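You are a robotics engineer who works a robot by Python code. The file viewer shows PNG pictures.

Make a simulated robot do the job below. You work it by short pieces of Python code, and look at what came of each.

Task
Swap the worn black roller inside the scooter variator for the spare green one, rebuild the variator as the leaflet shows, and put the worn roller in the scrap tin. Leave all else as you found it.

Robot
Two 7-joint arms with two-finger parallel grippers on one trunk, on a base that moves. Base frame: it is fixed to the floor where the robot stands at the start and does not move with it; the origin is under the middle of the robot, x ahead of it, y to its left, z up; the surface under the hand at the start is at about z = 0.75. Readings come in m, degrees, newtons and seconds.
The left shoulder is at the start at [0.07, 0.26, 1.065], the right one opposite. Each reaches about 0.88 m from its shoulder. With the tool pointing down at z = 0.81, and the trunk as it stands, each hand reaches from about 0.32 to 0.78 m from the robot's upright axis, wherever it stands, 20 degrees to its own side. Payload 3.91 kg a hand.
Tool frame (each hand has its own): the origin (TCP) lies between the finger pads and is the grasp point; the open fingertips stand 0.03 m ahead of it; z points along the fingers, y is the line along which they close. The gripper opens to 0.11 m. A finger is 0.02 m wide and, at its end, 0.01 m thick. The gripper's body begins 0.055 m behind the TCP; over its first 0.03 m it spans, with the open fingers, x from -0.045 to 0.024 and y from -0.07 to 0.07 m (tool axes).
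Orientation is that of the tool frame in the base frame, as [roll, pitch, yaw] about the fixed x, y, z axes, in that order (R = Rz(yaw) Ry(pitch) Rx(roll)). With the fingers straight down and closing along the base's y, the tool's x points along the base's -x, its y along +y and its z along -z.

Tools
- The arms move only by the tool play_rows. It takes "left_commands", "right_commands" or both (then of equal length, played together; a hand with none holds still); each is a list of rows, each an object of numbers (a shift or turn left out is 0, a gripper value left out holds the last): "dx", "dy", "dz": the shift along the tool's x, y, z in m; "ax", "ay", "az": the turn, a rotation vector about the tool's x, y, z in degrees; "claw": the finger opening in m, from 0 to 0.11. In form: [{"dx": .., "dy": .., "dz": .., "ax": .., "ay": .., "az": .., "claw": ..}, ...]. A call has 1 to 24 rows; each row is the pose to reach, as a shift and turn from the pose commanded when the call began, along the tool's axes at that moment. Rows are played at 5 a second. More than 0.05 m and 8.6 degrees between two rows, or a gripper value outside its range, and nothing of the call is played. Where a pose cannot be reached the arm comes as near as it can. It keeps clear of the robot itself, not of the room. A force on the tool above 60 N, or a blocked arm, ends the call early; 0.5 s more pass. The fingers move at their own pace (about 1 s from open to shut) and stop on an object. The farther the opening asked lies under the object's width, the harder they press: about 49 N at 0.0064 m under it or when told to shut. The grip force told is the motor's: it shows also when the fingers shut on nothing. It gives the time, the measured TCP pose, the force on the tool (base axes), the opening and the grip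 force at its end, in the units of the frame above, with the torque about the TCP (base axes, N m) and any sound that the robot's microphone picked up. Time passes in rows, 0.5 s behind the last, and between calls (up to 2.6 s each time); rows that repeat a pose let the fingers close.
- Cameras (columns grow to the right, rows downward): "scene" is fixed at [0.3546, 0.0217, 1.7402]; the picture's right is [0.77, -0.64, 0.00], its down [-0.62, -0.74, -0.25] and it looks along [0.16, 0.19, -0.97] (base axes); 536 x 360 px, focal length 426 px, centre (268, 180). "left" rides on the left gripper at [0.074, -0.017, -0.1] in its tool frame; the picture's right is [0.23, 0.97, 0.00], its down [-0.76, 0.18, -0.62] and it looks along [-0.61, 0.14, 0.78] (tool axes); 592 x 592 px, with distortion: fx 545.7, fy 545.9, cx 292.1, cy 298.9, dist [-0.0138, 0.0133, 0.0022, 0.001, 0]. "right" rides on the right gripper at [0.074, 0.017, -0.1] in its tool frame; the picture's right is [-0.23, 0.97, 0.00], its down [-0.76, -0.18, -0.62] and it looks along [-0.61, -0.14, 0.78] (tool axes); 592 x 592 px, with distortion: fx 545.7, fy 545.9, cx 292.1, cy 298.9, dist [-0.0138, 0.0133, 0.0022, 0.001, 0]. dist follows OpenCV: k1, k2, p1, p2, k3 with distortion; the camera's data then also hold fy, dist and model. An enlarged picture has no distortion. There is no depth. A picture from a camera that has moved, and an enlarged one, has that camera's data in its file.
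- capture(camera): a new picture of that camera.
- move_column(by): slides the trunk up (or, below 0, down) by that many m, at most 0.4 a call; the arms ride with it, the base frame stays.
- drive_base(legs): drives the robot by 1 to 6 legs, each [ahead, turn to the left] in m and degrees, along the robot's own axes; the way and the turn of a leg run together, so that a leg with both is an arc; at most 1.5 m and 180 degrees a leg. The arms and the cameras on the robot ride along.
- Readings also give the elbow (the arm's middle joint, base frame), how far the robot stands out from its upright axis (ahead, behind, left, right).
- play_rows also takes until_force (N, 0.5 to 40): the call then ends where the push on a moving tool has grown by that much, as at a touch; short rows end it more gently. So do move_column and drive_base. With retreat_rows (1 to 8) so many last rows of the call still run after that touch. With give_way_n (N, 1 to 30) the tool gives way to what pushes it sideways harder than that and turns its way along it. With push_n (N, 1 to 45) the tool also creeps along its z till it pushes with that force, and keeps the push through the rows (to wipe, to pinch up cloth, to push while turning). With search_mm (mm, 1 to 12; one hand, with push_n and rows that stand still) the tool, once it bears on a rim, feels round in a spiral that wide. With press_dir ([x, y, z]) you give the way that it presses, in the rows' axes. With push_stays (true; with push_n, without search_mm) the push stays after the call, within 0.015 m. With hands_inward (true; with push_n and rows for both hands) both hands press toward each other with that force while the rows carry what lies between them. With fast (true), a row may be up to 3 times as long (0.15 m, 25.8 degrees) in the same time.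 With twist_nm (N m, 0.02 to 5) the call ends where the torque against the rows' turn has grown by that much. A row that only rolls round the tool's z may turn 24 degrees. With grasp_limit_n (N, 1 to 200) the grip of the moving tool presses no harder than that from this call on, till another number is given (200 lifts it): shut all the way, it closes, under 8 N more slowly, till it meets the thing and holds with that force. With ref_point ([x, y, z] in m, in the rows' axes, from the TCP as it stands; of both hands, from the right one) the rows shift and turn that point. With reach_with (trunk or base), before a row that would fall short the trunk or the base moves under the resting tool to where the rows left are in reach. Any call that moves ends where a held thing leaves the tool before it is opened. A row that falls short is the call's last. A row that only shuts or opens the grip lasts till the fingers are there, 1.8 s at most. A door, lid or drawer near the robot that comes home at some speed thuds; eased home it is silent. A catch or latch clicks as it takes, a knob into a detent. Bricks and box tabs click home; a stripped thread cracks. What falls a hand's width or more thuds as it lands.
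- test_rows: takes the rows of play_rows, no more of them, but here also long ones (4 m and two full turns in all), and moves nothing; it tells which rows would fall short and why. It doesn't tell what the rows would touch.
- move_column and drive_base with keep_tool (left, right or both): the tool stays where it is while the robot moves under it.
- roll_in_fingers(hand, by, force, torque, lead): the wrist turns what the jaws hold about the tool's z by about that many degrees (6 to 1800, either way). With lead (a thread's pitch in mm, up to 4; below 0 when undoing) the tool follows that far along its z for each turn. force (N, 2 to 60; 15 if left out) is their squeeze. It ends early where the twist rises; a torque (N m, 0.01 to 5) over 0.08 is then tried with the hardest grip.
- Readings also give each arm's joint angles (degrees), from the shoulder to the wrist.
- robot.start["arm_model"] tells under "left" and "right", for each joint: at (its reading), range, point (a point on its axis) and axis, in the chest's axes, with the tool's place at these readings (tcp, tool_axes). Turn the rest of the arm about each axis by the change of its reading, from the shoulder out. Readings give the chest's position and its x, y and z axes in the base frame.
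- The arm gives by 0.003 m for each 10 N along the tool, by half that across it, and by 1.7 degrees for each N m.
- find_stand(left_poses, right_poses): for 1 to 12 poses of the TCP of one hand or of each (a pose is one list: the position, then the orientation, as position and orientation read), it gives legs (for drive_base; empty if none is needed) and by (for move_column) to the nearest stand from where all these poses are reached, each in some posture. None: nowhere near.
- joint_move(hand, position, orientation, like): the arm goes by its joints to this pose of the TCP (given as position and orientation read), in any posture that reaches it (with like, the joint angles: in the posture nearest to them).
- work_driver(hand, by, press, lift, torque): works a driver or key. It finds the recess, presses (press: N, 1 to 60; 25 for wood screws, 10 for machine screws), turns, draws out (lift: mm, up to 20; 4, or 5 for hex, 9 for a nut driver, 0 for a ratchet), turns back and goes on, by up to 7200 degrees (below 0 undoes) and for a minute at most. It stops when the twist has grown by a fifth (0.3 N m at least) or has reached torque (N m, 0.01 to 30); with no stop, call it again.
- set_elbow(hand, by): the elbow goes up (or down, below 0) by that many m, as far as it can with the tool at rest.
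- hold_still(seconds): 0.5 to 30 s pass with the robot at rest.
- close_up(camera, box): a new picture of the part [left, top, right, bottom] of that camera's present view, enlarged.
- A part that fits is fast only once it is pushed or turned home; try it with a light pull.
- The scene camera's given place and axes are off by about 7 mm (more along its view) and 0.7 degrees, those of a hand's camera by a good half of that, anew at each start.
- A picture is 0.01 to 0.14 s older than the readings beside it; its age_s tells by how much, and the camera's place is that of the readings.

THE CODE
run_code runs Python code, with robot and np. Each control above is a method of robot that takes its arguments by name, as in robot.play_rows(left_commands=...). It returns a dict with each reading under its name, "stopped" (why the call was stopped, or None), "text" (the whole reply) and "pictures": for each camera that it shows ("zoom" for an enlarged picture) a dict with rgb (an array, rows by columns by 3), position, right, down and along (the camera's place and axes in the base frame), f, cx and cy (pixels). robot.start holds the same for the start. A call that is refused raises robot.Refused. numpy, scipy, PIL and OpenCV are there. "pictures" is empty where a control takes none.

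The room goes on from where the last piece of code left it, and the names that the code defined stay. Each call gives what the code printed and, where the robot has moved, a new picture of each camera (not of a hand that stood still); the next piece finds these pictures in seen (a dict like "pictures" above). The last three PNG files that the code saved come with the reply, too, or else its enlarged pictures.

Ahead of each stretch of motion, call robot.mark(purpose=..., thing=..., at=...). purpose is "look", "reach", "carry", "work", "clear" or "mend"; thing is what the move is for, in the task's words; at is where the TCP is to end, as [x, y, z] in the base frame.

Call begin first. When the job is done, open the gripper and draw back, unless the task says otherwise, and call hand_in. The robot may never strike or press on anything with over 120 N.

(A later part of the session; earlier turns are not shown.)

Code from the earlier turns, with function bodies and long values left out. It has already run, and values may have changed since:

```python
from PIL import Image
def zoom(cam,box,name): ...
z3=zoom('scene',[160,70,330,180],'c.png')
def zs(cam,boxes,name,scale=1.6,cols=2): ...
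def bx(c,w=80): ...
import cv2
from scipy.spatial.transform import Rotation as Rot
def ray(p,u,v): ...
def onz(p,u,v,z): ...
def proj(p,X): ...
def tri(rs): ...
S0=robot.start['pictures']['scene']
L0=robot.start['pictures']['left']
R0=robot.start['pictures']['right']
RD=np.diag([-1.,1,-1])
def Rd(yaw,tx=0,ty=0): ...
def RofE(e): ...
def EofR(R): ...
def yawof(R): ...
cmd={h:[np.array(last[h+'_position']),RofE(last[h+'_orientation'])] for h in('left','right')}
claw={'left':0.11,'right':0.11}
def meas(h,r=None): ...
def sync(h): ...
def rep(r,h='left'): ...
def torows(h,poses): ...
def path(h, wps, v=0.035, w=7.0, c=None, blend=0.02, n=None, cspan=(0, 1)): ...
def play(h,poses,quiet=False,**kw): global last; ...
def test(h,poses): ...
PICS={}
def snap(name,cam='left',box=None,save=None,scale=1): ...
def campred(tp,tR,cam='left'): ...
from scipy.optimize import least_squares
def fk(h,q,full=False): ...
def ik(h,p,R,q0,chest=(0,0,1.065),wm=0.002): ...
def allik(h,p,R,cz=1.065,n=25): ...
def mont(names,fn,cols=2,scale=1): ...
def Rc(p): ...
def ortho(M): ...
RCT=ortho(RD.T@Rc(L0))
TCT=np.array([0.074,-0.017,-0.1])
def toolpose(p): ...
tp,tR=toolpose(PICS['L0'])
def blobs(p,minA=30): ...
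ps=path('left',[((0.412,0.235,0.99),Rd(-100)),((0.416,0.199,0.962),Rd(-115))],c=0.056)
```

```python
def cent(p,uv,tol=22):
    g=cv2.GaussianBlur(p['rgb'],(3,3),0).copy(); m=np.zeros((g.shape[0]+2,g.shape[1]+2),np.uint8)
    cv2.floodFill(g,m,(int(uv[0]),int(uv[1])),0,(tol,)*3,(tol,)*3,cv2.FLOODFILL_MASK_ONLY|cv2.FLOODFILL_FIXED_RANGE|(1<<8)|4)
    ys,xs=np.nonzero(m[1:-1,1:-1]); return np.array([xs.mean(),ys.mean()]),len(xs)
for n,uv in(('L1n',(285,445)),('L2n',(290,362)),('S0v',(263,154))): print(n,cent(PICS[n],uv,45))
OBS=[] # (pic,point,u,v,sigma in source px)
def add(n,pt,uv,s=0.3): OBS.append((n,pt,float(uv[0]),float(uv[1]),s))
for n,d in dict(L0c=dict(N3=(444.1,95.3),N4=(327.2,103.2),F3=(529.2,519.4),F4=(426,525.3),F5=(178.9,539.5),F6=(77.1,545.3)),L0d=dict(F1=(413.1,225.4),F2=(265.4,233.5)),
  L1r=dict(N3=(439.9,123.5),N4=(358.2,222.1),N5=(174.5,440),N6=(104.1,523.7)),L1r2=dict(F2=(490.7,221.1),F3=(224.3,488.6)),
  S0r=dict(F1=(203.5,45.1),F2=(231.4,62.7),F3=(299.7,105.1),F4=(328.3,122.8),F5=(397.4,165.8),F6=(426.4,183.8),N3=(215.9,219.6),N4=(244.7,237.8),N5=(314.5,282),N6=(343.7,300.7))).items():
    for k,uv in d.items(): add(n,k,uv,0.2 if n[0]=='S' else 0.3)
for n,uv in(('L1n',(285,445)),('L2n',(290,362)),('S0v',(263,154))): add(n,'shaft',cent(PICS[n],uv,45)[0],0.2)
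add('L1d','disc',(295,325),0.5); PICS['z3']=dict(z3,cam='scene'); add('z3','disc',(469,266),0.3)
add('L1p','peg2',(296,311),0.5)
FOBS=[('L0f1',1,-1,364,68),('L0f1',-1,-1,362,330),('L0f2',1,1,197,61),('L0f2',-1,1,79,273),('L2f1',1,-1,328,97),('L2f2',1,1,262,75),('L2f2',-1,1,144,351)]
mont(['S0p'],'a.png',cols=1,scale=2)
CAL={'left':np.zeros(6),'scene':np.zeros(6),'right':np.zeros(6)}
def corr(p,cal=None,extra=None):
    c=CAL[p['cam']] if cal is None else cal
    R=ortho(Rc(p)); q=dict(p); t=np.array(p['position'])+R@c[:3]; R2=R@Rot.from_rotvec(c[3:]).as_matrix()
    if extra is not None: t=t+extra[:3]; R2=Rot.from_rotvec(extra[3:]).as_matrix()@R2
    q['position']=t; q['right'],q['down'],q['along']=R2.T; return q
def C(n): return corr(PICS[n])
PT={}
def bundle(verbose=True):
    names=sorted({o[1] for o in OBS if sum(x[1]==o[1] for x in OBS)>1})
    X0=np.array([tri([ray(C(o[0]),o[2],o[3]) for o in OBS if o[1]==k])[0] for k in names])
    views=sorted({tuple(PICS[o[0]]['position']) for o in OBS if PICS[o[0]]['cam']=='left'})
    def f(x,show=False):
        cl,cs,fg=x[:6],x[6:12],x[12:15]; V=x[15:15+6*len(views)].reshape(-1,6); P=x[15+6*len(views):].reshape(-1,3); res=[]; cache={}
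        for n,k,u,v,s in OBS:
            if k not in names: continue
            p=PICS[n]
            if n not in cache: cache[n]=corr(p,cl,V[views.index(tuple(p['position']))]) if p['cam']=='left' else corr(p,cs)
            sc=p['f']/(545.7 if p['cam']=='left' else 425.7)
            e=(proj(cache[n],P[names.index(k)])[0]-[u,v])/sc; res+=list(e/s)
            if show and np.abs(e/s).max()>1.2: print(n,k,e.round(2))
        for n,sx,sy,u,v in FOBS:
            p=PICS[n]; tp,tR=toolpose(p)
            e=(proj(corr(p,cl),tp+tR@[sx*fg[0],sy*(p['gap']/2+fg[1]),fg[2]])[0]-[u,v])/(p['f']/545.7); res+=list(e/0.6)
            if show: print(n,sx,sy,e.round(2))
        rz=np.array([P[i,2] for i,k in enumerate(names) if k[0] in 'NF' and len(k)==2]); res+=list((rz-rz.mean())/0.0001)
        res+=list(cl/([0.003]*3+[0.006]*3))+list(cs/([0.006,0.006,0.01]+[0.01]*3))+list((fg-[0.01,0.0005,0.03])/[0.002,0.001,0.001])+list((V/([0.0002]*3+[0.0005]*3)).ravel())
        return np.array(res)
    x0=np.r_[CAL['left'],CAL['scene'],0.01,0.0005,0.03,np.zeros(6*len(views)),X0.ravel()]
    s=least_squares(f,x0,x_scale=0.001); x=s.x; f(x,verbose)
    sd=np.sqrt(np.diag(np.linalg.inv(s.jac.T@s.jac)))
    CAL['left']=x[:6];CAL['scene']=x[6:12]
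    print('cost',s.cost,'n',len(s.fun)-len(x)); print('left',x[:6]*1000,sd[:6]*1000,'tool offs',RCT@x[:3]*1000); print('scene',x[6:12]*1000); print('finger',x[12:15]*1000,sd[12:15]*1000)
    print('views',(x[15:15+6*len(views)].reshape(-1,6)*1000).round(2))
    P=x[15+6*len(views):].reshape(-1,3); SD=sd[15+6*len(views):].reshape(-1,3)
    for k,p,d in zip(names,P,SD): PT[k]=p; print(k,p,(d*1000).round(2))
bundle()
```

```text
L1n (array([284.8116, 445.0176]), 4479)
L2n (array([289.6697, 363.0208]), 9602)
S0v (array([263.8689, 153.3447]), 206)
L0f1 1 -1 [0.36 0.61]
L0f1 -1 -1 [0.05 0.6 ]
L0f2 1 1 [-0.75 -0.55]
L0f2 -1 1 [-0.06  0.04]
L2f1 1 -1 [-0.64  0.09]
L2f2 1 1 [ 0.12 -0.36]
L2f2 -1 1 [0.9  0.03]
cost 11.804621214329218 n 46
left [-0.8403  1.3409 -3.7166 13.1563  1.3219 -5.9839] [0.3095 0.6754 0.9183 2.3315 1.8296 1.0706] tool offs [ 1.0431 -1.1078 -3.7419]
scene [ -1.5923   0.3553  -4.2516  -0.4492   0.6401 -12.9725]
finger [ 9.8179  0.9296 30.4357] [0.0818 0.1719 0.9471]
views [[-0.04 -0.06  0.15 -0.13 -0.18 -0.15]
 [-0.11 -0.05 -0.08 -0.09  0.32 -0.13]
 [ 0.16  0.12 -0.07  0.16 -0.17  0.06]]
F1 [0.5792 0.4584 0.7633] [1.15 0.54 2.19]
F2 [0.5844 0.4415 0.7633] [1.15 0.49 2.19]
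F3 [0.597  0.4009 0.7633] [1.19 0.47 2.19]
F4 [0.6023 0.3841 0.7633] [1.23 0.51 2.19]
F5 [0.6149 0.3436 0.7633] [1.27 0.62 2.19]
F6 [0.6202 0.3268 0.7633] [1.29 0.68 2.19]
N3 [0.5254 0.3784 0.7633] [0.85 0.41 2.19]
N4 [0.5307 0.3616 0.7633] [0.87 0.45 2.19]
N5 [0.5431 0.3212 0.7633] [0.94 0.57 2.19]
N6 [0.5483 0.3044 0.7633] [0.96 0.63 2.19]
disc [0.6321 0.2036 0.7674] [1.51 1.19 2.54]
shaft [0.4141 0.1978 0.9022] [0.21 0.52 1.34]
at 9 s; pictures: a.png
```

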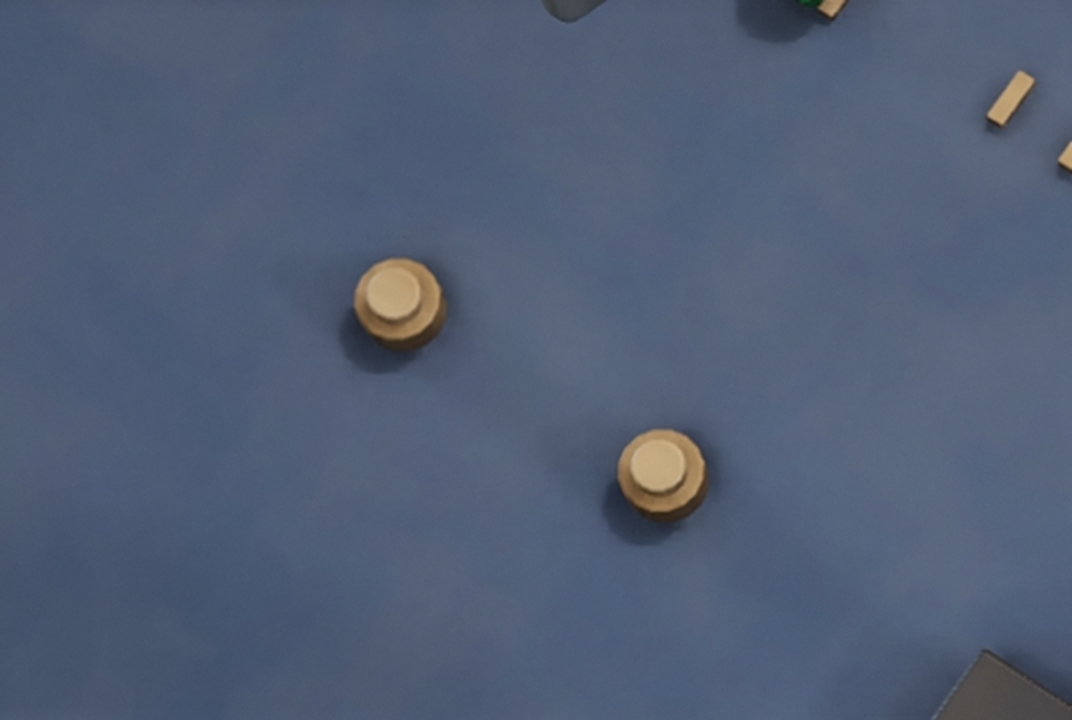

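```python
add('S0p','peg2',(657/2,465/2),0.3); add('S0p','peg1',(393/2,293/2),0.3)
AX=PT['shaft'][:2].copy()
def fitc(obs,c=None,r0=0.015,z0=0.89,r=None,z=None):
    rays=[ray(C(n),u,v) for n,pts in obs.items() for u,v in pts]
    def un(x): return (x[:2] if c is None else np.array(c)),(x[2] if r is None else r),(x[3] if z is None else z)
    def f(x):
        cc,rr,zz=un(x); return np.r_[[np.linalg.norm((o+d*(zz-o[2])/d[2])[:2]-cc)-rr for o,d in rays],(x-x0)*1e-5]
    m=np.mean([(o+d*((z or z0)-o[2])/d[2])[:2] for o,d in rays],0)
    x0=np.r_[m,r0,z0]; s=least_squares(f,x0,x_scale=0.001); cc,rr,zz=un(s.x)
    return np.round(cc,4),round(float(rr),4),round(float(zz),4),'rms mm %.2f'%(1000*np.sqrt(np.mean(s.fun[:-4]**2)))
def circ(c,r,z,n=120):
    a=np.linspace(0,2*np.pi,n); return np.c_[c[0]+r*np.cos(a),c[1]+r*np.sin(a),np.full(n,z)]
def over(n,curves,scale=2,gam=1.0):
    p=C(n); im=cv2.resize((255*(p['rgb']/255.)**gam).astype(np.uint8),None,fx=scale,fy=scale,interpolation=cv2.INTER_CUBIC)
    cols=[(0,255,0),(255,255,0),(0,255,255),(255,0,255),(255,255,255),(255,128,0)]
    for i,cv_ in enumerate(curves):
        for u,v in (proj(p,cv_)+0.5)*scale-0.5:
            if abs(u)<1e4 and abs(v)<1e4: cv2.circle(im,(int(round(u)),int(round(v))),1,cols[i%6],-1)
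    return im
def sv(im,fn): Image.fromarray(im).save(fn)
print('nut top',fitc({'L2n':[(66,365),(515,365),(290,154),(290,568)],'L1n':[(101,425),(463,480),(285,330)]},c=AX))
print('nut bore',fitc({'L2n':[(203,368),(378,368),(290,291),(290,451)],'L1n':[(213,447),(350,460),(275,405),(290,501)]},c=AX))
print('cover top',fitc({'L2v':[(28,250),(574,245),(300,520),(100,435),(500,428)],'L1v':[(240,224),(400,283),(505,445),(40,495)]},c=AX,r0=0.05))
print('hub top',fitc({'L2n':[(300,78),(170,120)],'L1n':[(325,215),(480,335),(220,235)]},c=AX))
print('hub bot',fitc({'L2n':[(300,22),(170,66)],'L1n':[(330,140),(505,240),(225,180)]},c=AX))
print('peg2',tri([ray(C('L1p'),296,311),ray(C('S0p'),657/2,465/2)]))
sv(over('L1n',[],gam=0.6),'a.png')
```

```text
nut top (array([0.4141, 0.1978]), 0.0155, 0.9035, 'rms mm 0.31')
nut bore (array([0.4141, 0.1978]), 0.006, 0.9032, 'rms mm 0.28')
cover top (array([0.4141, 0.1978]), 0.0499, 0.8767, 'rms mm 0.67')
hub top (array([0.4141, 0.1978]), 0.0139, 0.8864, 'rms mm 0.11')
hub bot (array([0.4141, 0.1978]), 0.0145, 0.8764, 'rms mm 0.04')
peg2 (array([0.4216, 0.3579, 0.7718]), [0.00014974538404881476, 0.00014974538404885664])
at 9 s; pictures: a.png
```

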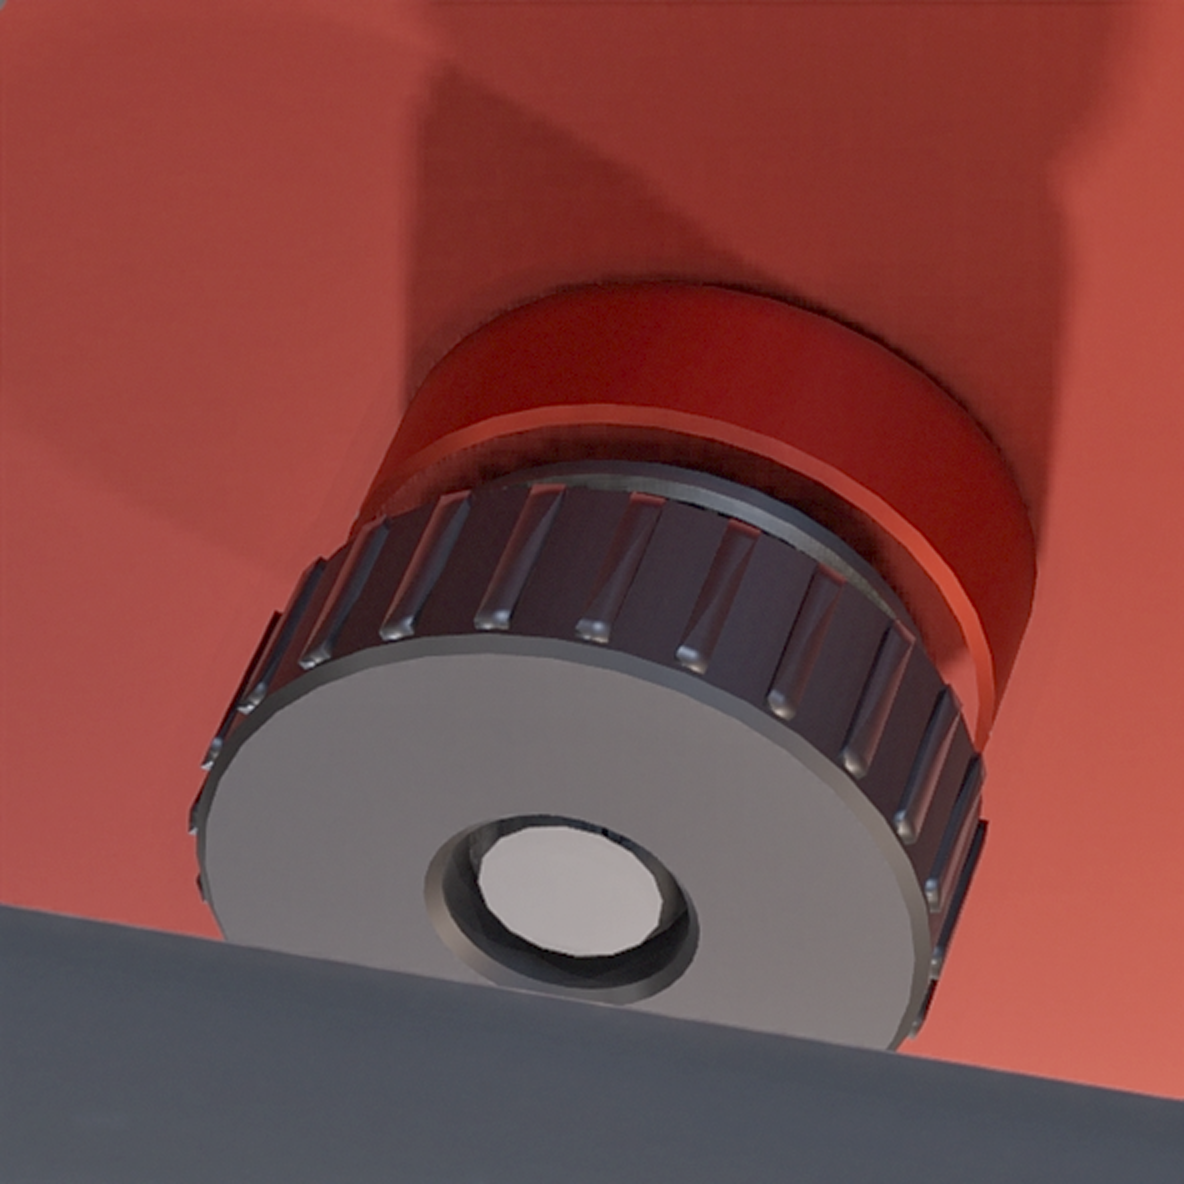

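```python
robot.mark(purpose='reach',thing='variator nut',at=[0.4141,0.1978,0.9215])
r=play('left',path('left',[((0.4145,0.1979,0.9215),Rd(-115))],v=0.015,c=0.044))
snap('L3'); print(toolpose(PICS['L3']))
snap('L3n','left',[205,175,375,345]); print(proj(C('L3n'),PT['shaft']))
sv(over('L3n',[circ(AX,0.0155,0.9035),circ(AX,0.0036,0.9022,30)]),'a.png')
```

```text
pos err [-0.0002 -0.0004 -0.0014]
t 10.7 stop None | p [0.4143 0.1975 0.9201] yaw -115.2 z [ 0.0023  0.0008 -1.    ] F [0.1, 0.1, -0.2] T [0.02, 0.01, 0.02] gap 0.0491 gf 0.0 q [130.6, 27.3, -120.3, 129.5, -60.2, 21.4, 73.2]
    ["left joints allow a turn about the tool's z of: [240.0, -100.0]"]
(array([0.4147, 0.1957, 0.9225]), array([[ 0.4229,  0.9062,  0.0007],
       [ 0.9062, -0.4229,  0.0026],
       [ 0.0026, -0.0004, -1.    ]]))
[[296.8612 214.7448]]
at 11 s; pictures: scene, left, a.png
```

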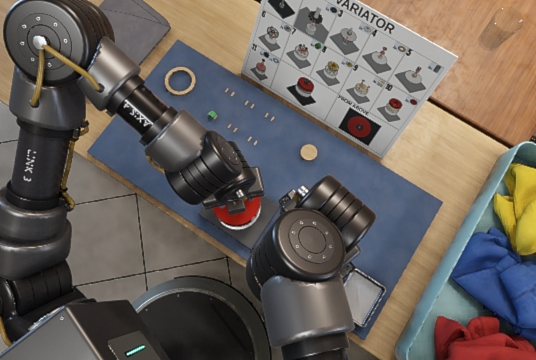

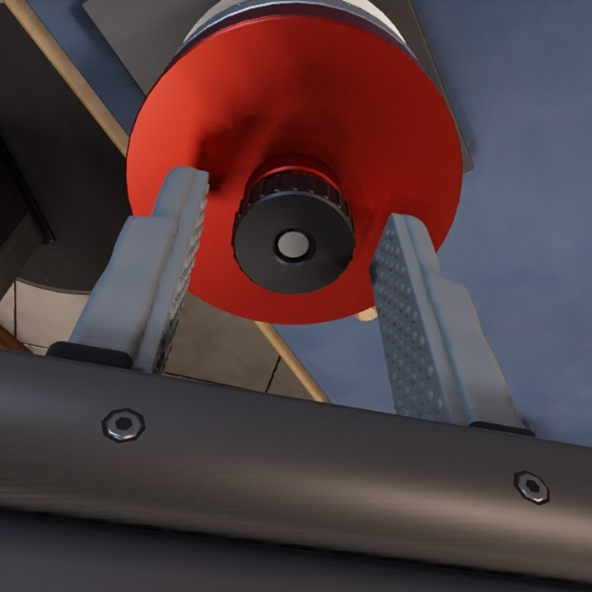

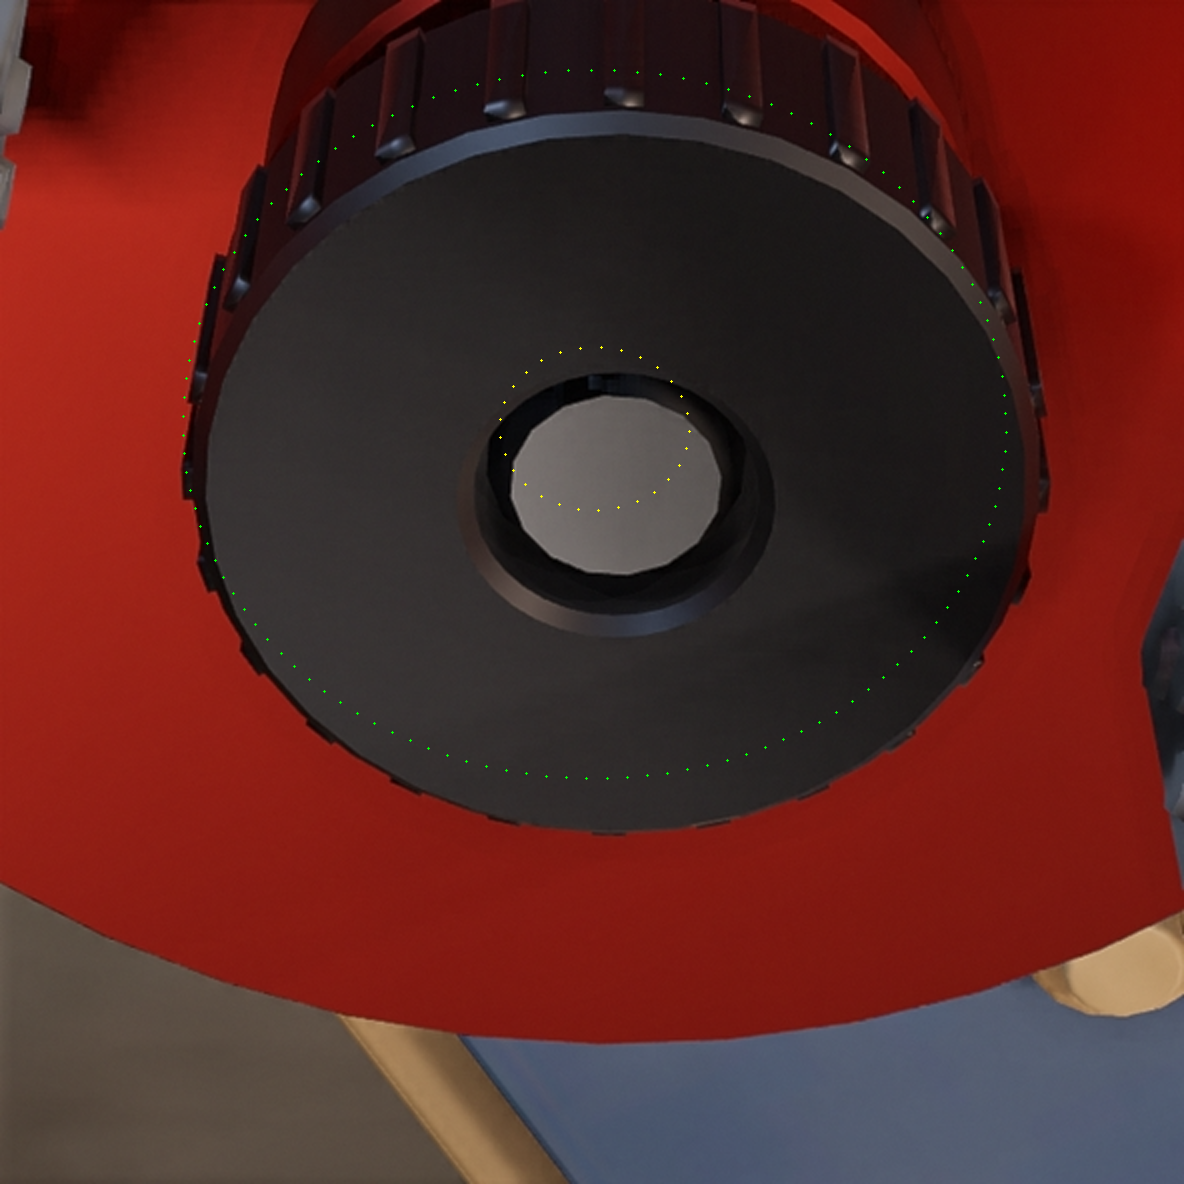

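```python
CP={'L0':(np.array([0.4527,0.4307,0.9847]),Rd(0)),'L1':(np.array([0.392,0.355,1.005]),Rd(-55)),'L2':(np.array([0.416,0.199,0.962]),Rd(-115)),'L3':(np.array([0.4145,0.1979,0.9215]),Rd(-115))}
for n,p in PICS.items():
    if p['cam']=='left': p['view']=n[:2]
VS={'L0':0.0006,'L1':0.0004}
_snap=snap
def snap(name,cam='left',box=None,save=None,scale=1,view=None):
    p=_snap(name,cam,box,save,scale)
    if cam!='scene':
        import re
        v=view or re.match(r'[LR]\d+',name).group(0); p['view']=v
        if v not in CP: CP[v]=(cmd[cam][0].copy(),cmd[cam][1].copy())
    return p
RCTS={'left':RCT,'right':ortho(RD.T@Rc(R0))}; TCTS={'left':TCT,'right':np.array([0.074,0.017,-0.1])}
VX={}
def corr(p,cal=None,extra=None):
    c=CAL[p['cam']] if cal is None else cal
    if p['cam']=='scene': R=ortho(Rc(S0)); t=np.array(S0['position'])
    else:
        tp,tR=CP[p['view']]
        if extra is None: extra=VX.get(p['view'])
        if extra is not None: tp=tp+extra[:3]; tR=Rot.from_rotvec(extra[3:]).as_matrix()@tR
        R=tR@RCTS[p['cam']]; t=tp+tR@TCTS[p['cam']]
    q=dict(p); q['position']=t+R@c[:3]; q['right'],q['down'],q['along']=(R@Rot.from_rotvec(c[3:]).as_matrix()).T; return q
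print([ (PICS[n]['position'],PICS[n]['along']) for n in('S0','S1','S2')])
def bundle(verbose=True):
    names=sorted({o[1] for o in OBS if sum(x[1]==o[1] for x in OBS)>1})
    X0=np.array([tri([ray(C(o[0]),o[2],o[3]) for o in OBS if o[1]==k])[0] for k in names])
    views=sorted({PICS[o[0]]['view'] for o in OBS if PICS[o[0]]['cam']=='left'})
    vs=np.array([[VS.get(v,0.0003)]*3+[0.0012]*3 for v in views])
    def f(x,show=False):
        cl,cs,fg=x[:6],x[6:12],x[12:15]; V=x[15:15+6*len(views)].reshape(-1,6); P=x[15+6*len(views):].reshape(-1,3); res=[]; cache={}
        for n,k,u,v,s in OBS:
            if k not in names: continue
            p=PICS[n]
            if n not in cache: cache[n]=corr(p,cl,V[views.index(p['view'])]) if p['cam']=='left' else corr(p,cs)
            sc=p['f']/(545.7 if p['cam']=='left' else 425.7)
            e=(proj(cache[n],P[names.index(k)])[0]-[u,v])/sc; res+=list(e/s)
            if show and np.abs(e/s).max()>1.5: print(n,k,e.round(2))
        for n,sx,sy,u,v in FOBS:
            p=PICS[n]; tp,tR=CP[p['view']]
            e=(proj(corr(p,cl,np.zeros(6)),tp+tR@[sx*fg[0],sy*(p['gap']/2+fg[1]),fg[2]])[0]-[u,v])/(p['f']/545.7); res+=list(e/0.6)
            if show and np.abs(e).max()>1: print(n,sx,sy,e.round(2))
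        rz=np.array([P[i,2] for i,k in enumerate(names) if k[0] in 'NF' and len(k)==2]); res+=list((rz-rz.mean())/0.0001)
        res+=list(cl/([0.003]*3+[0.006]*3))+list(cs/([0.006,0.006,0.01]+[0.01]*3))+list((fg-[0.01,0.0005,0.03])/[0.002,0.001,0.001])+list((V/vs).ravel())
        return np.array(res)
    x0=np.r_[CAL['left'],CAL['scene'],0.01,0.0005,0.03,np.zeros(6*len(views)),X0.ravel()]
    s=least_squares(f,x0,x_scale=0.001); x=s.x; f(x,verbose)
    sd=np.sqrt(np.diag(np.linalg.inv(s.jac.T@s.jac)))
    CAL['left']=x[:6];CAL['scene']=x[6:12]
    print('cost',s.cost,'n',len(s.fun)-len(x)); print('left',x[:6]*1000,sd[:6]*1000,'tool offs',RCT@x[:3]*1000); print('scene',x[6:12]*1000); print('finger',x[12:15]*1000,sd[12:15]*1000)
    for v,e in zip(views,x[15:15+6*len(views)].reshape(-1,6)): VX[v]=e; print(v,(e*1000).round(2))
    P=x[15+6*len(views):].reshape(-1,3); SD=sd[15+6*len(views):].reshape(-1,3)
    for k,p,d in zip(names,P,SD):
        PT[k]=p
        if k[0] not in 'NF' or k=='N3': print(k,p,(d*1000).round(2))
add('L3n','shaft',cent(PICS['L3n'],(308,242),45)[0],0.2)
# base plate corners
snap('L3b','left',[420,120,520,220]); 
bundle()
AX=PT['shaft'][:2].copy()
print('nut top',fitc({'L2n':[(66,365),(515,365),(290,154),(290,568)],'L1n':[(101,425),(463,480),(285,330)],'L3n':[(103,245),(512,245),(308,67),(305,413)]},c=AX))
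print('cover top',fitc({'L2v':[(28,250),(574,245),(300,520),(100,435),(500,428)],'L1v':[(240,224),(400,283),(505,445),(40,495)],'L3':[(127,165),(462,165),(297,323)]},r0=0.05))
print('hub top',fitc({'L2n':[(300,78),(170,120)],'L1n':[(325,215),(480,335),(220,235)]},c=AX))
print('hub bot',fitc({'L2n':[(300,22),(170,66)],'L1n':[(330,140),(505,240),(225,180)]},c=AX))
```

```text
[(array([0.3546, 0.0217, 1.7402]), array([ 0.1583,  0.1896, -0.969 ])), (array([0.3546, 0.0217, 1.7402]), array([ 0.1583,  0.1896, -0.969 ])), (array([0.3546, 0.0217, 1.7402]), array([ 0.1583,  0.1896, -0.969 ]))]
cost 9.344447502027942 n 49
left [-0.6604  0.8557 -3.0817 10.3298  0.2876 -7.1406] [0.3927 0.7248 0.9291 2.876  2.3225 1.2358] tool offs [ 1.0683 -0.9285 -2.9431]
scene [ -1.5977  -0.4415  -2.0229  -0.9287   0.7866 -15.3516]
finger [ 9.7773  0.7048 30.3518] [0.0823 0.1813 0.9475]
L0 [-0.62 -0.26 -0.43 -0.2   0.83 -0.07]
L1 [-0.04 -0.12  0.33  0.05 -0.65 -0.75]
L2 [-0.13  0.17 -0.07  0.16  0.12 -0.01]
L3 [ 0.31 -0.04 -0.02 -0.01 -0.1  -0.  ]
N3 [0.5252 0.3781 0.7639] [0.98 0.52 2.46]
disc [0.6321 0.2041 0.7683] [1.67 1.26 2.82]
peg2 [0.4217 0.3572 0.7726] [0.66 0.51 2.68]
shaft [0.4147 0.1979 0.902 ] [0.22 0.66 1.47]
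nut top (array([0.4147, 0.1979]), 0.0154, 0.9033, 'rms mm 0.17')
cover top (array([0.4146, 0.1981]), 0.0495, 0.8769, 'rms mm 0.68')
hub top (array([0.4147, 0.1979]), 0.014, 0.8867, 'rms mm 0.23')
hub bot (array([0.4147, 0.1979]), 0.0146, 0.8768, 'rms mm 0.15')
at 11 s; pictures: 066_zoom.png
```

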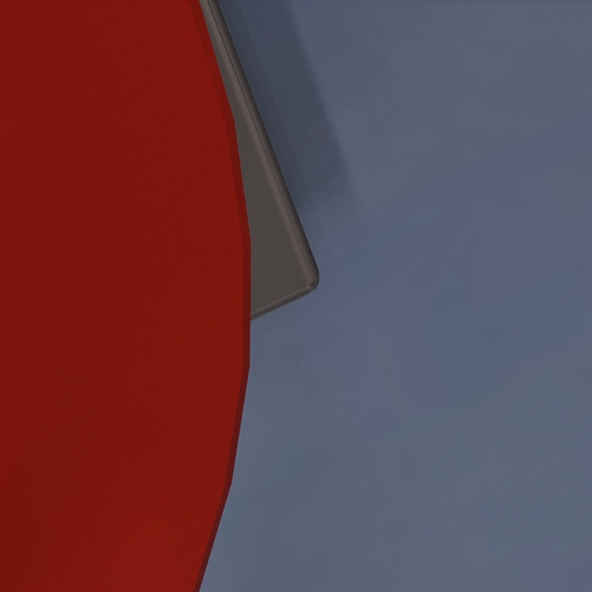

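```python
_path=path
def path(h,wps,c=None,cat=0,**kw):
    ps=_path(h,wps,**kw)
    if c is not None:
        i=min(len(ps)-1,int(cat*len(ps))); ps=[(p,R,c if j>=i else None) for j,(p,R,_) in enumerate(ps)]
    return ps
def grip(h,c,n=1,**kw): return play(h,[(cmd[h][0],cmd[h][1],c)]*n,**kw)
robot.mark(purpose='work',thing='variator nut',at=[0.4145,0.1979,0.9215])
grip('left',0.0)
p=cmd['left'][0].copy()
r=play('left',[(p+[0,0,0.0015*a/360],Rd(-115+a),None) for a in (3,8,15,23,30)],twist_nm=1.5)
snap('L4'); snap('S4v','scene',bx((236,205),130)); mont(['S0v','S4v'],'a.png')
```

```text
pos err [-0.0003 -0.0003 -0.0014]
t 11.3 stop None | p [0.4142 0.1976 0.9201] yaw -115.2 z [ 0.0031  0.0024 -1.    ] F [-0.3, -0.8, 0.3] T [0.01, 0.01, 0.04] gap 0.0309 gf 49.0 q [130.5, 27.2, -120.3, 129.5, -60.2, 21.4, 73.2]
    ["left joints allow a turn about the tool's z of: [240.0, -100.0]"]
   pos err [ 0.     -0.0004 -0.0014]
t 12.7 stop None | p [0.4145 0.1975 0.9202] yaw -85.3 z [-0.0001  0.0017 -1.    ] F [0.6, -2.2, 0.3] T [0.01, 0.04, -0.15] gap 0.0309 gf 48.9 q [130.4, 27.5, -119.7, 129.4, -60.7, 21.7, 102.9]
    ["left joints allow a turn about the tool's z of: [270.0, -70.0]"]
at 13 s; pictures: scene, left, a.png
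```

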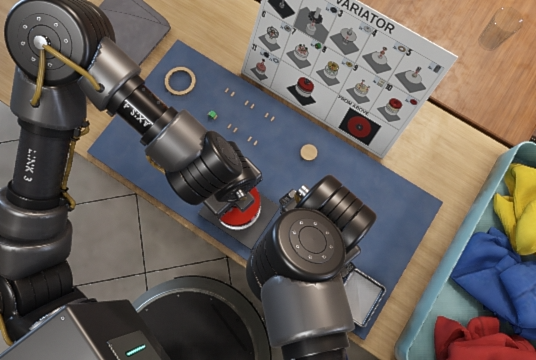

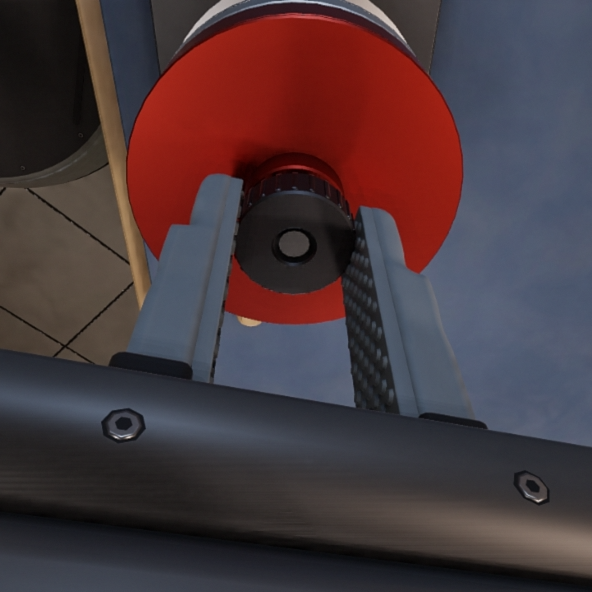

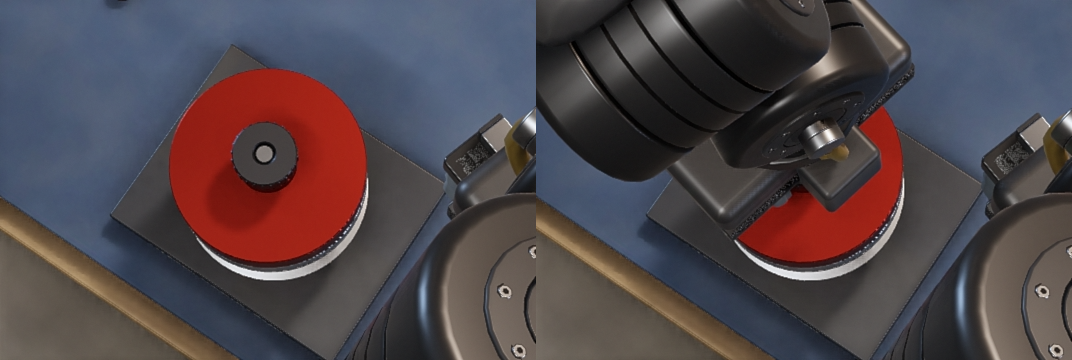

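```python
snap('L4n','left',[205,175,375,345]); add('L4n','shaft',cent(PICS['L4n'],(308,242),45)[0],0.2)
r=play('left',[(p+[0,0,0.0015*a/360],Rd(-115+a),None) for a in (38,54,72,85,90)],twist_nm=1.0)
snap('L5n','left',[205,175,375,345]); add('L5n','shaft',cent(PICS['L5n'],(308,242),45)[0],0.2)
print([o for o in OBS if o[1]=='shaft'])
mont(['L3n','L5n'],'a.png')
```

```text
pos err [ 0.0013 -0.0005 -0.0006]
t 14.1 stop None | p [0.4158 0.1974 0.9213] yaw -25.1 z [-0.0016  0.0007 -1.    ] F [1.6, -2.1, 0.2] T [0.03, -0.01, -0.02] gap 0.0309 gf 48.7 q [129.7, 27.9, -118.8, 129.3, -61.6, 21.7, 162.9]
    ["left joints allow a turn about the tool's z of: [330.0, -10.0]"]
[('L1n', 'shaft', 284.8115650814914, 445.017637865595, 0.2), ('L2n', 'shaft', 289.66965215580086, 363.0208289939596, 0.2), ('S0v', 'shaft', 263.86893203883494, 153.34466019417476, 0.2), ('L3n', 'shaft', 307.29386262024116, 242.1865600867091, 0.2), ('L4n', 'shaft', 309.6520107238606, 240.14544235924933, 0.2), ('L5n', 'shaft', 309.84217799889444, 238.66044776119404, 0.2)]
at 14 s; pictures: scene, left, a.png
```

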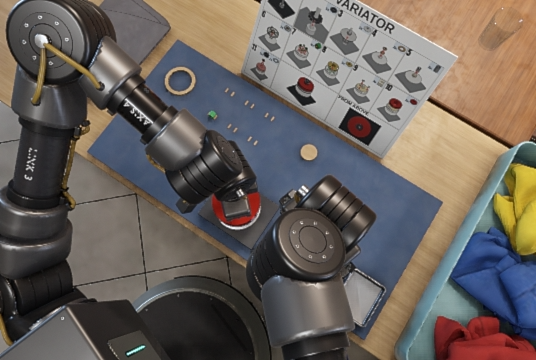

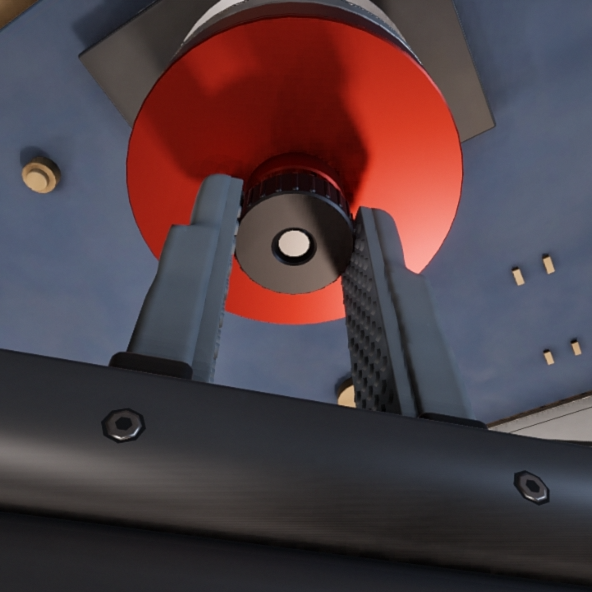

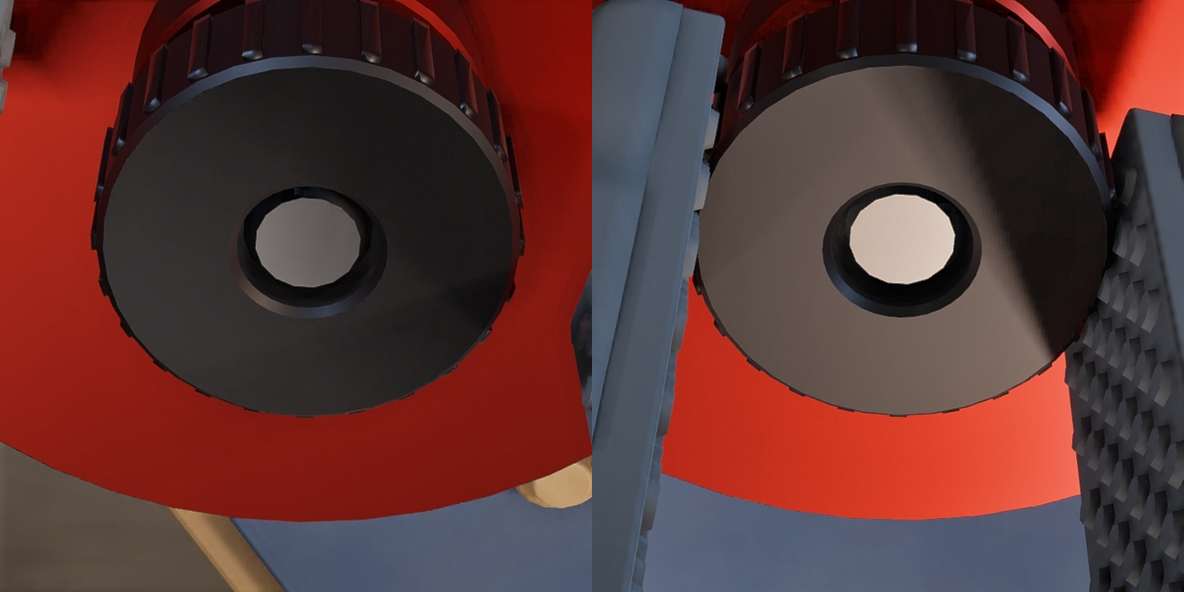

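```python
snap('L5'); snap('L5p','left',[0,125,100,225]); snap('L5r','left',[482,250,592,360]); snap('L5r2','left',[492,300,592,400])
print(blobs(PICS['L5r']),blobs(PICS['L5r2']))
mont(['L5p','L5r'],'a.png')
r=robot.roll_in_fingers(hand='left',by=-1800,force=15,lead=-1.5); last=r; rep(r)
```

```text
[([360.0, 82.8], 3162), ([196.5, 147.7], 3041), ([507.7, 530.4], 2147), ([357.3, 571.7], 1429)] [([500.0, 288.5], 2579), ([337.7, 344.6], 2534), ([521.0, 586.7], 69)]
t 85.5 stop None | p [0.4151 0.1983 0.9234] yaw -34.3 z [ 0.0073  0.0014 -1.    ] F [0.0, -0.2, -0.7] T [0.04, 0.01, -0.04] gap 0.0483 gf 0.1 q [114.3, 32.0, -94.3, 129.3, -83.7, 21.0, 153.3]
    ['fingers rolled: -890.0', 'strokes: 6']
at 85 s; pictures: scene, left, a.png
```

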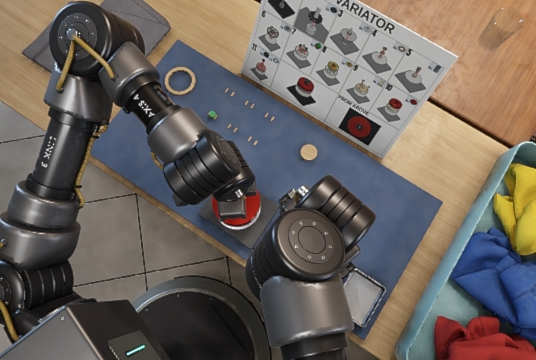

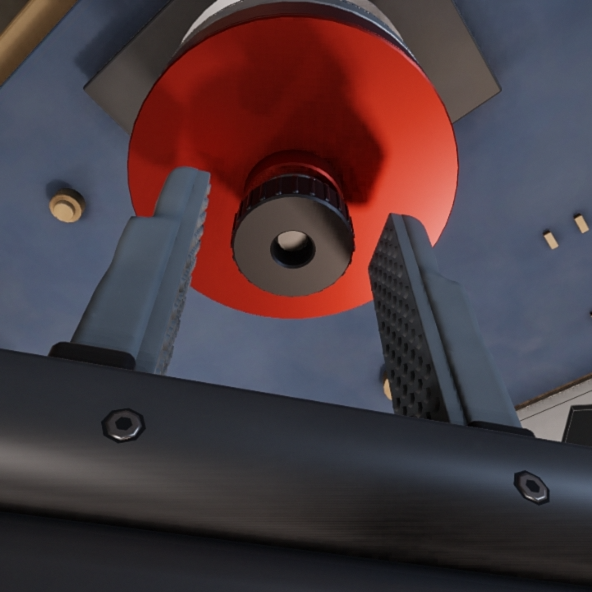

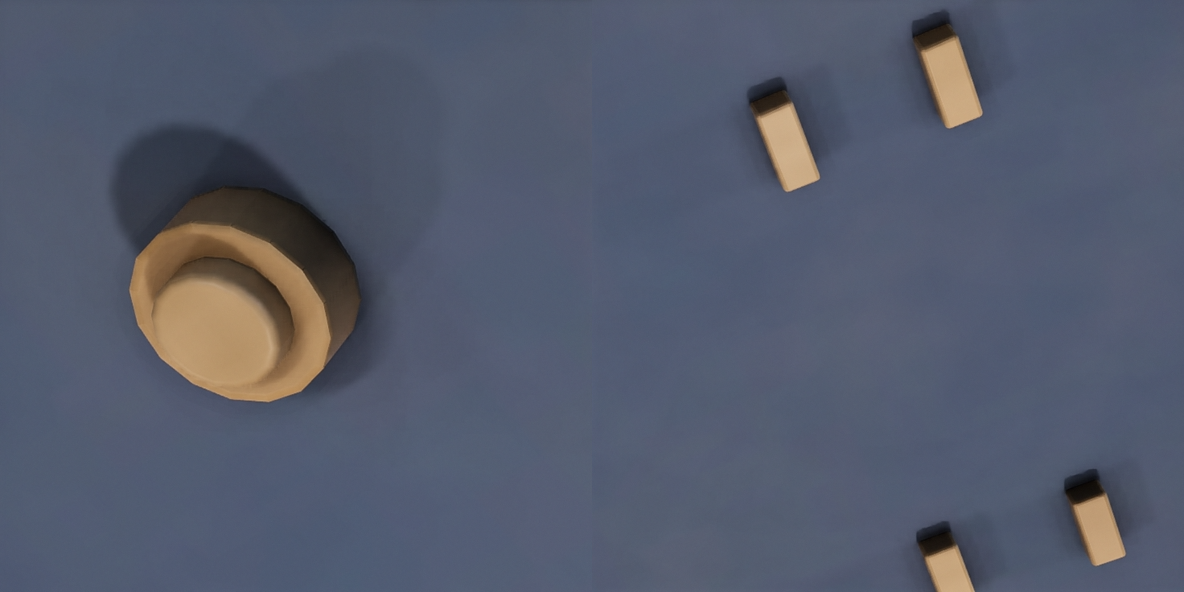

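```python
print(r['text'])
add('L5r','N5',(360,82.8));add('L5r','N6',(196.5,147.7));add('L5r2','F5',(500,288.5));add('L5r2','F6',(337.7,344.6))
add('L5p','peg3',(215,327),0.6); add('L2p','peg3',(292,324),0.6)
bundle(); AX=PT['shaft'][:2].copy()
sync('left'); cmd['left'][1]=Rd(yawof(cmd['left'][1]))
snap('L6'); snap('L6n','left',[205,140,375,310]); snap('L6p','left',[16,155,116,255]); snap('L6r','left',[492,180,592,280]); print(blobs(PICS['L6r']))
mont(['L6n','L6p'],'a.png')
```

```text
t: 85.5
left_position: [0.4151, 0.1983, 0.9234]
left_orientation: [179.7, 0.3, 145.7]
left_wrist_force: [0.0, -0.2, -0.7]
left_mean force: [-0.23, -0.26, 0.05]
left_torque: [0.04, 0.01, -0.04]
left_finger_gap: 0.0483
left_grip_force: 0.1
left_joint angles: [114.3, 32.0, -94.3, 129.3, -83.7, 21.0, 153.3]
left_elbow: [0.3804, 0.4376, 1.2001]
right_position: [0.4547, 0.0369, 1.0922]
right_orientation: [179.9, 0.0, -180.0]
right_wrist_force: [0.3, 0.0, -0.7]
right_mean force: [-0.12, 0.14, 0.0]
right_torque: [0.04, 0.02, -0.01]
right_finger_gap: 0.1097
right_grip_force: 0.2
right_joint angles: [146.8, -8.4, -118.9, 85.0, -54.7, 59.0, -172.3]
right_elbow: [0.2862, -0.1767, 1.3666]
trunk travel left (down, up): [-0.573, 0.367]
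robot x, y, heading: [-0.0008, -0.0002, -0.0]
stands out: [0.502, 0.284, 0.5, 0.325]
chest position: [-0.0004, 0.0, 1.0631]
chest axes: [[1.0, 0.0, -0.0001], [0.0, 1.0, -0.0001], [0.0001, 0.0001, 1.0]]
fingers rolled: -890.0
strokes: 6
cost 12.290968992985697 n 62
left [-0.7153  0.9834 -2.9761 11.0622  0.5264 -6.7391] [0.2774 0.6702 0.8875 2.0769 1.6661 1.0835] tool offs [ 0.8945 -0.9444 -2.9401]
scene [  0.5157   2.3206   1.5362   2.2648  -2.2015 -16.471 ]
finger [ 9.7657  0.6671 30.2961] [0.079  0.166  0.9466]
L0 [-0.66 -0.25 -0.43 -0.2   0.82  0.36]
L1 [-0.13 -0.13  0.43 -0.05 -0.62 -0.66]
L2 [-0.19  0.22 -0.05 -0.28  0.06  0.06]
L3 [ 0.26  0.01 -0.04  0.   -0.08  0.  ]
L4 [ 0.07 -0.02  0.03 -0.01 -0.02  0.  ]
L5 [ 0.11 -0.06 -0.08  0.07  0.47 -0.79]
N3 [0.5243 0.3783 0.7653] [0.55 0.46 1.3 ]
disc [0.6309 0.2049 0.7695] [1.1  0.8  1.74]
peg2 [0.4214 0.3574 0.7734] [0.6  0.47 2.05]
peg3 [0.432  0.0607 0.7703] [0.59 1.37 2.42]
shaft [0.4146 0.1979 0.902 ] [0.17 0.25 1.05]
[([531.1, 261.6], 4281), ([350.4, 360.1], 4069)]
at 85 s; pictures: a.png
```

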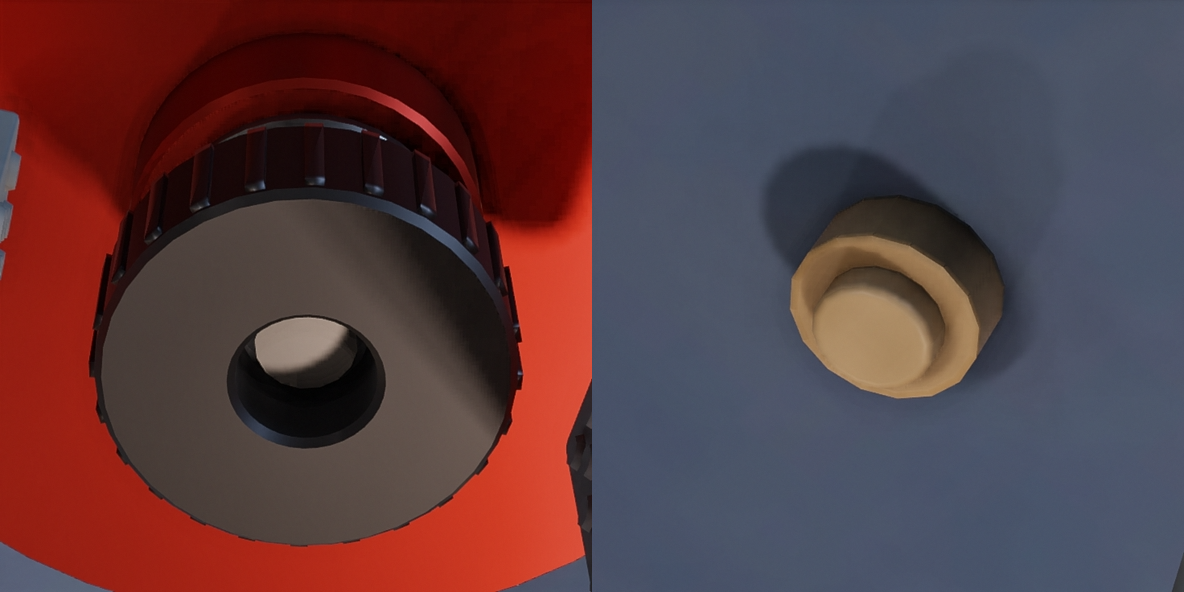

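```python
def locate(view,obs,circs=(),sp=0.0012,sr=0.0015,syaw=0.004,apply=True,h='left'):
    # obs: (pic,XYZ,(u,v)); circs: (pic,c,r,z,[(u,v)..])
    def f(x):
        res=[]
        for n,P,uv in obs:
            p=PICS[n]; res+=list((proj(corr(p,None,x),P)[0]-uv)/(p['f']/545.7)/0.4)
        for n,c,rr,zz,pts in circs:
            q=corr(PICS[n],None,x)
            res+=[(np.linalg.norm(onz(q,u,v,zz)[:2]-c)-rr)/0.0002 for u,v in pts]
        return np.r_[res,x/([sp]*3+[sr,sr,syaw])]
    s=least_squares(f,np.zeros(6),x_scale=0.001); sd=np.sqrt(np.diag(np.linalg.inv(s.jac.T@s.jac)))
    VX[view]=s.x; print('locate',view,(s.x*1000).round(2),'sd',(sd*1000).round(2),'cost %.1f'%s.cost,'->',CP[view][0]+s.x[:3])
    if apply:
        cmd[h][0]=CP[view][0]+s.x[:3]; cmd[h][1]=Rot.from_rotvec([0,0,s.x[5]]).as_matrix()@CP[view][1]
    return s.x
x=locate('L6',[('L6n',PT['shaft'],(306,342)),('L6p',PT['peg3'],(280,333)),('L6r',PT['N5'],(531.1,261.6)),('L6r',PT['N6'],(350.4,360.1))],sr=0.004)
print(fitc({'L6n':[(102,375),(512,375),(308,199),(303,543)]},r=0.0154,z0=0.907),fitc({'L6n':[(102,375),(512,375),(308,199),(303,543)]},c=AX,z0=0.907))
```

```text
locate L6 [-0.81 -0.12  1.61  3.06 -5.98  4.34] sd [0.18 0.13 0.25 0.95 1.   0.89] cost 3.3 -> [0.4143 0.1982 0.925 ]
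(array([0.4149, 0.1978]), 0.0154, 0.9072, 'rms mm 0.05') (array([0.4146, 0.1979]), 0.0153, 0.9077, 'rms mm 0.07')
at 85 s; pictures: none, as the robot has not moved
```

```python
cmd['left'][1]=Rot.from_rotvec(x[3:]).as_matrix()@CP['L6'][1]
claw['left']=0.048
def spin(h,y1,p1=None,step=22,c=None):
    # pure roll rows with eased ends; y0 from cmd (unwrapped in -340..20)
    y0=yawof(cmd[h][1]); 
    if y0>20: y0-=360
    p0=cmd[h][0].copy(); p1=p0 if p1 is None else np.array(p1)
    n=int(np.ceil(abs(y1-y0)/step))+1
    ts=np.arange(n)+0.5; sp=np.minimum(1,np.minimum(ts,n-ts)); s=np.cumsum(sp)/sp.sum()
    return [(p0+(p1-p0)*k,Rd(y0+(y1-y0)*k),c) for k in s]
ZN=0.9073  # nut top
pg=np.array([AX[0],AX[1],ZN+0.018])
ps=spin('left',-200,pg)
try:
    r=play('left',ps)
except robot.Refused as e: print(e)
snap('L7'); snap('L7n','left',[205,140,375,310],save='a.png')
```

```text
pos err [ 0.0009 -0.0022 -0.0002]
t 87.7 stop None | p [0.4155 0.1957 0.9251] yaw 159.8 z [-0.0027  0.0028 -1.    ] F [0.0, -0.7, -0.4] T [0.01, -0.01, 0.02] gap 0.0483 gf 0.0 q [125.5, 29.9, -110.8, 129.0, -69.1, 22.4, -12.6]
    ["left joints allow a turn about the tool's z of: [160.0, -180.0]"]
at 88 s; pictures: scene, left, a.png
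```

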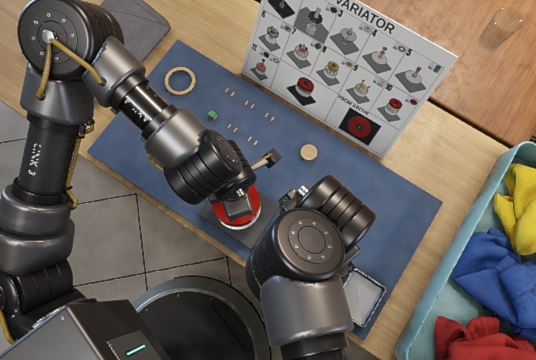

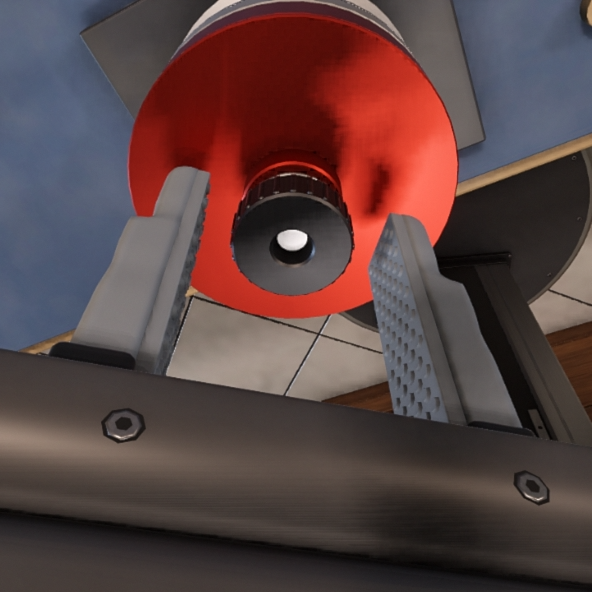

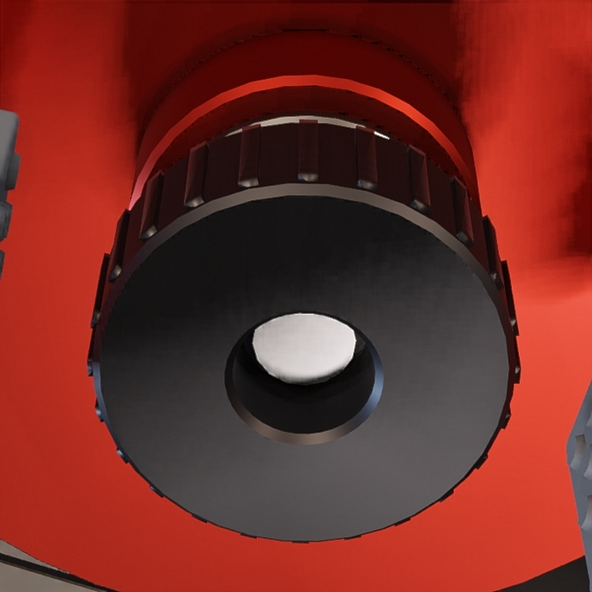

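```python
turned=980
def stroke_off():
    global ZN,turned
    p0=cmd['left'][0].copy()
    ps=[(p0,cmd['left'][1],0.028)]+spin('left',-20,p0+[0,0,0.00075+0.001]); ps+=[ps[-1]]*2
    r=play('left',ps,quiet=True,twist_nm=0.6); ZN+=0.00075; turned+=180
    print(turned,r['t'],r['stopped'],r.get('left_mean force'),r['left_torque'],r['left_finger_gap'],r['left_grip_force'],r['left_joint angles'])
    return r
def stroke_back(y=-200):
    pg=np.array([AX[0],AX[1],ZN+0.018])
    ps=[(cmd['left'][0].copy(),cmd['left'][1],0.040)]+spin('left',y,pg)
    return play('left',ps,quiet=True)
for k in range(4):
    r=stroke_off()
    if r['stopped'] or r['left_mean force'][2]>-1.2 or k==3: break
    stroke_back()
snap('L8'); snap('L8n','left',[205,140,375,310],save='a.png')
```

```text
pos err [ 0.0007 -0.0018 -0.0015]
1160 90.9 None [-1.61, -0.68, -0.58] [0.01, -0.01, 0.04] 0.0293 9.9 [124.0, 30.5, -108.5, 129.1, -71.1, 22.2, 167.3]
at 91 s; pictures: scene, left, a.png
```

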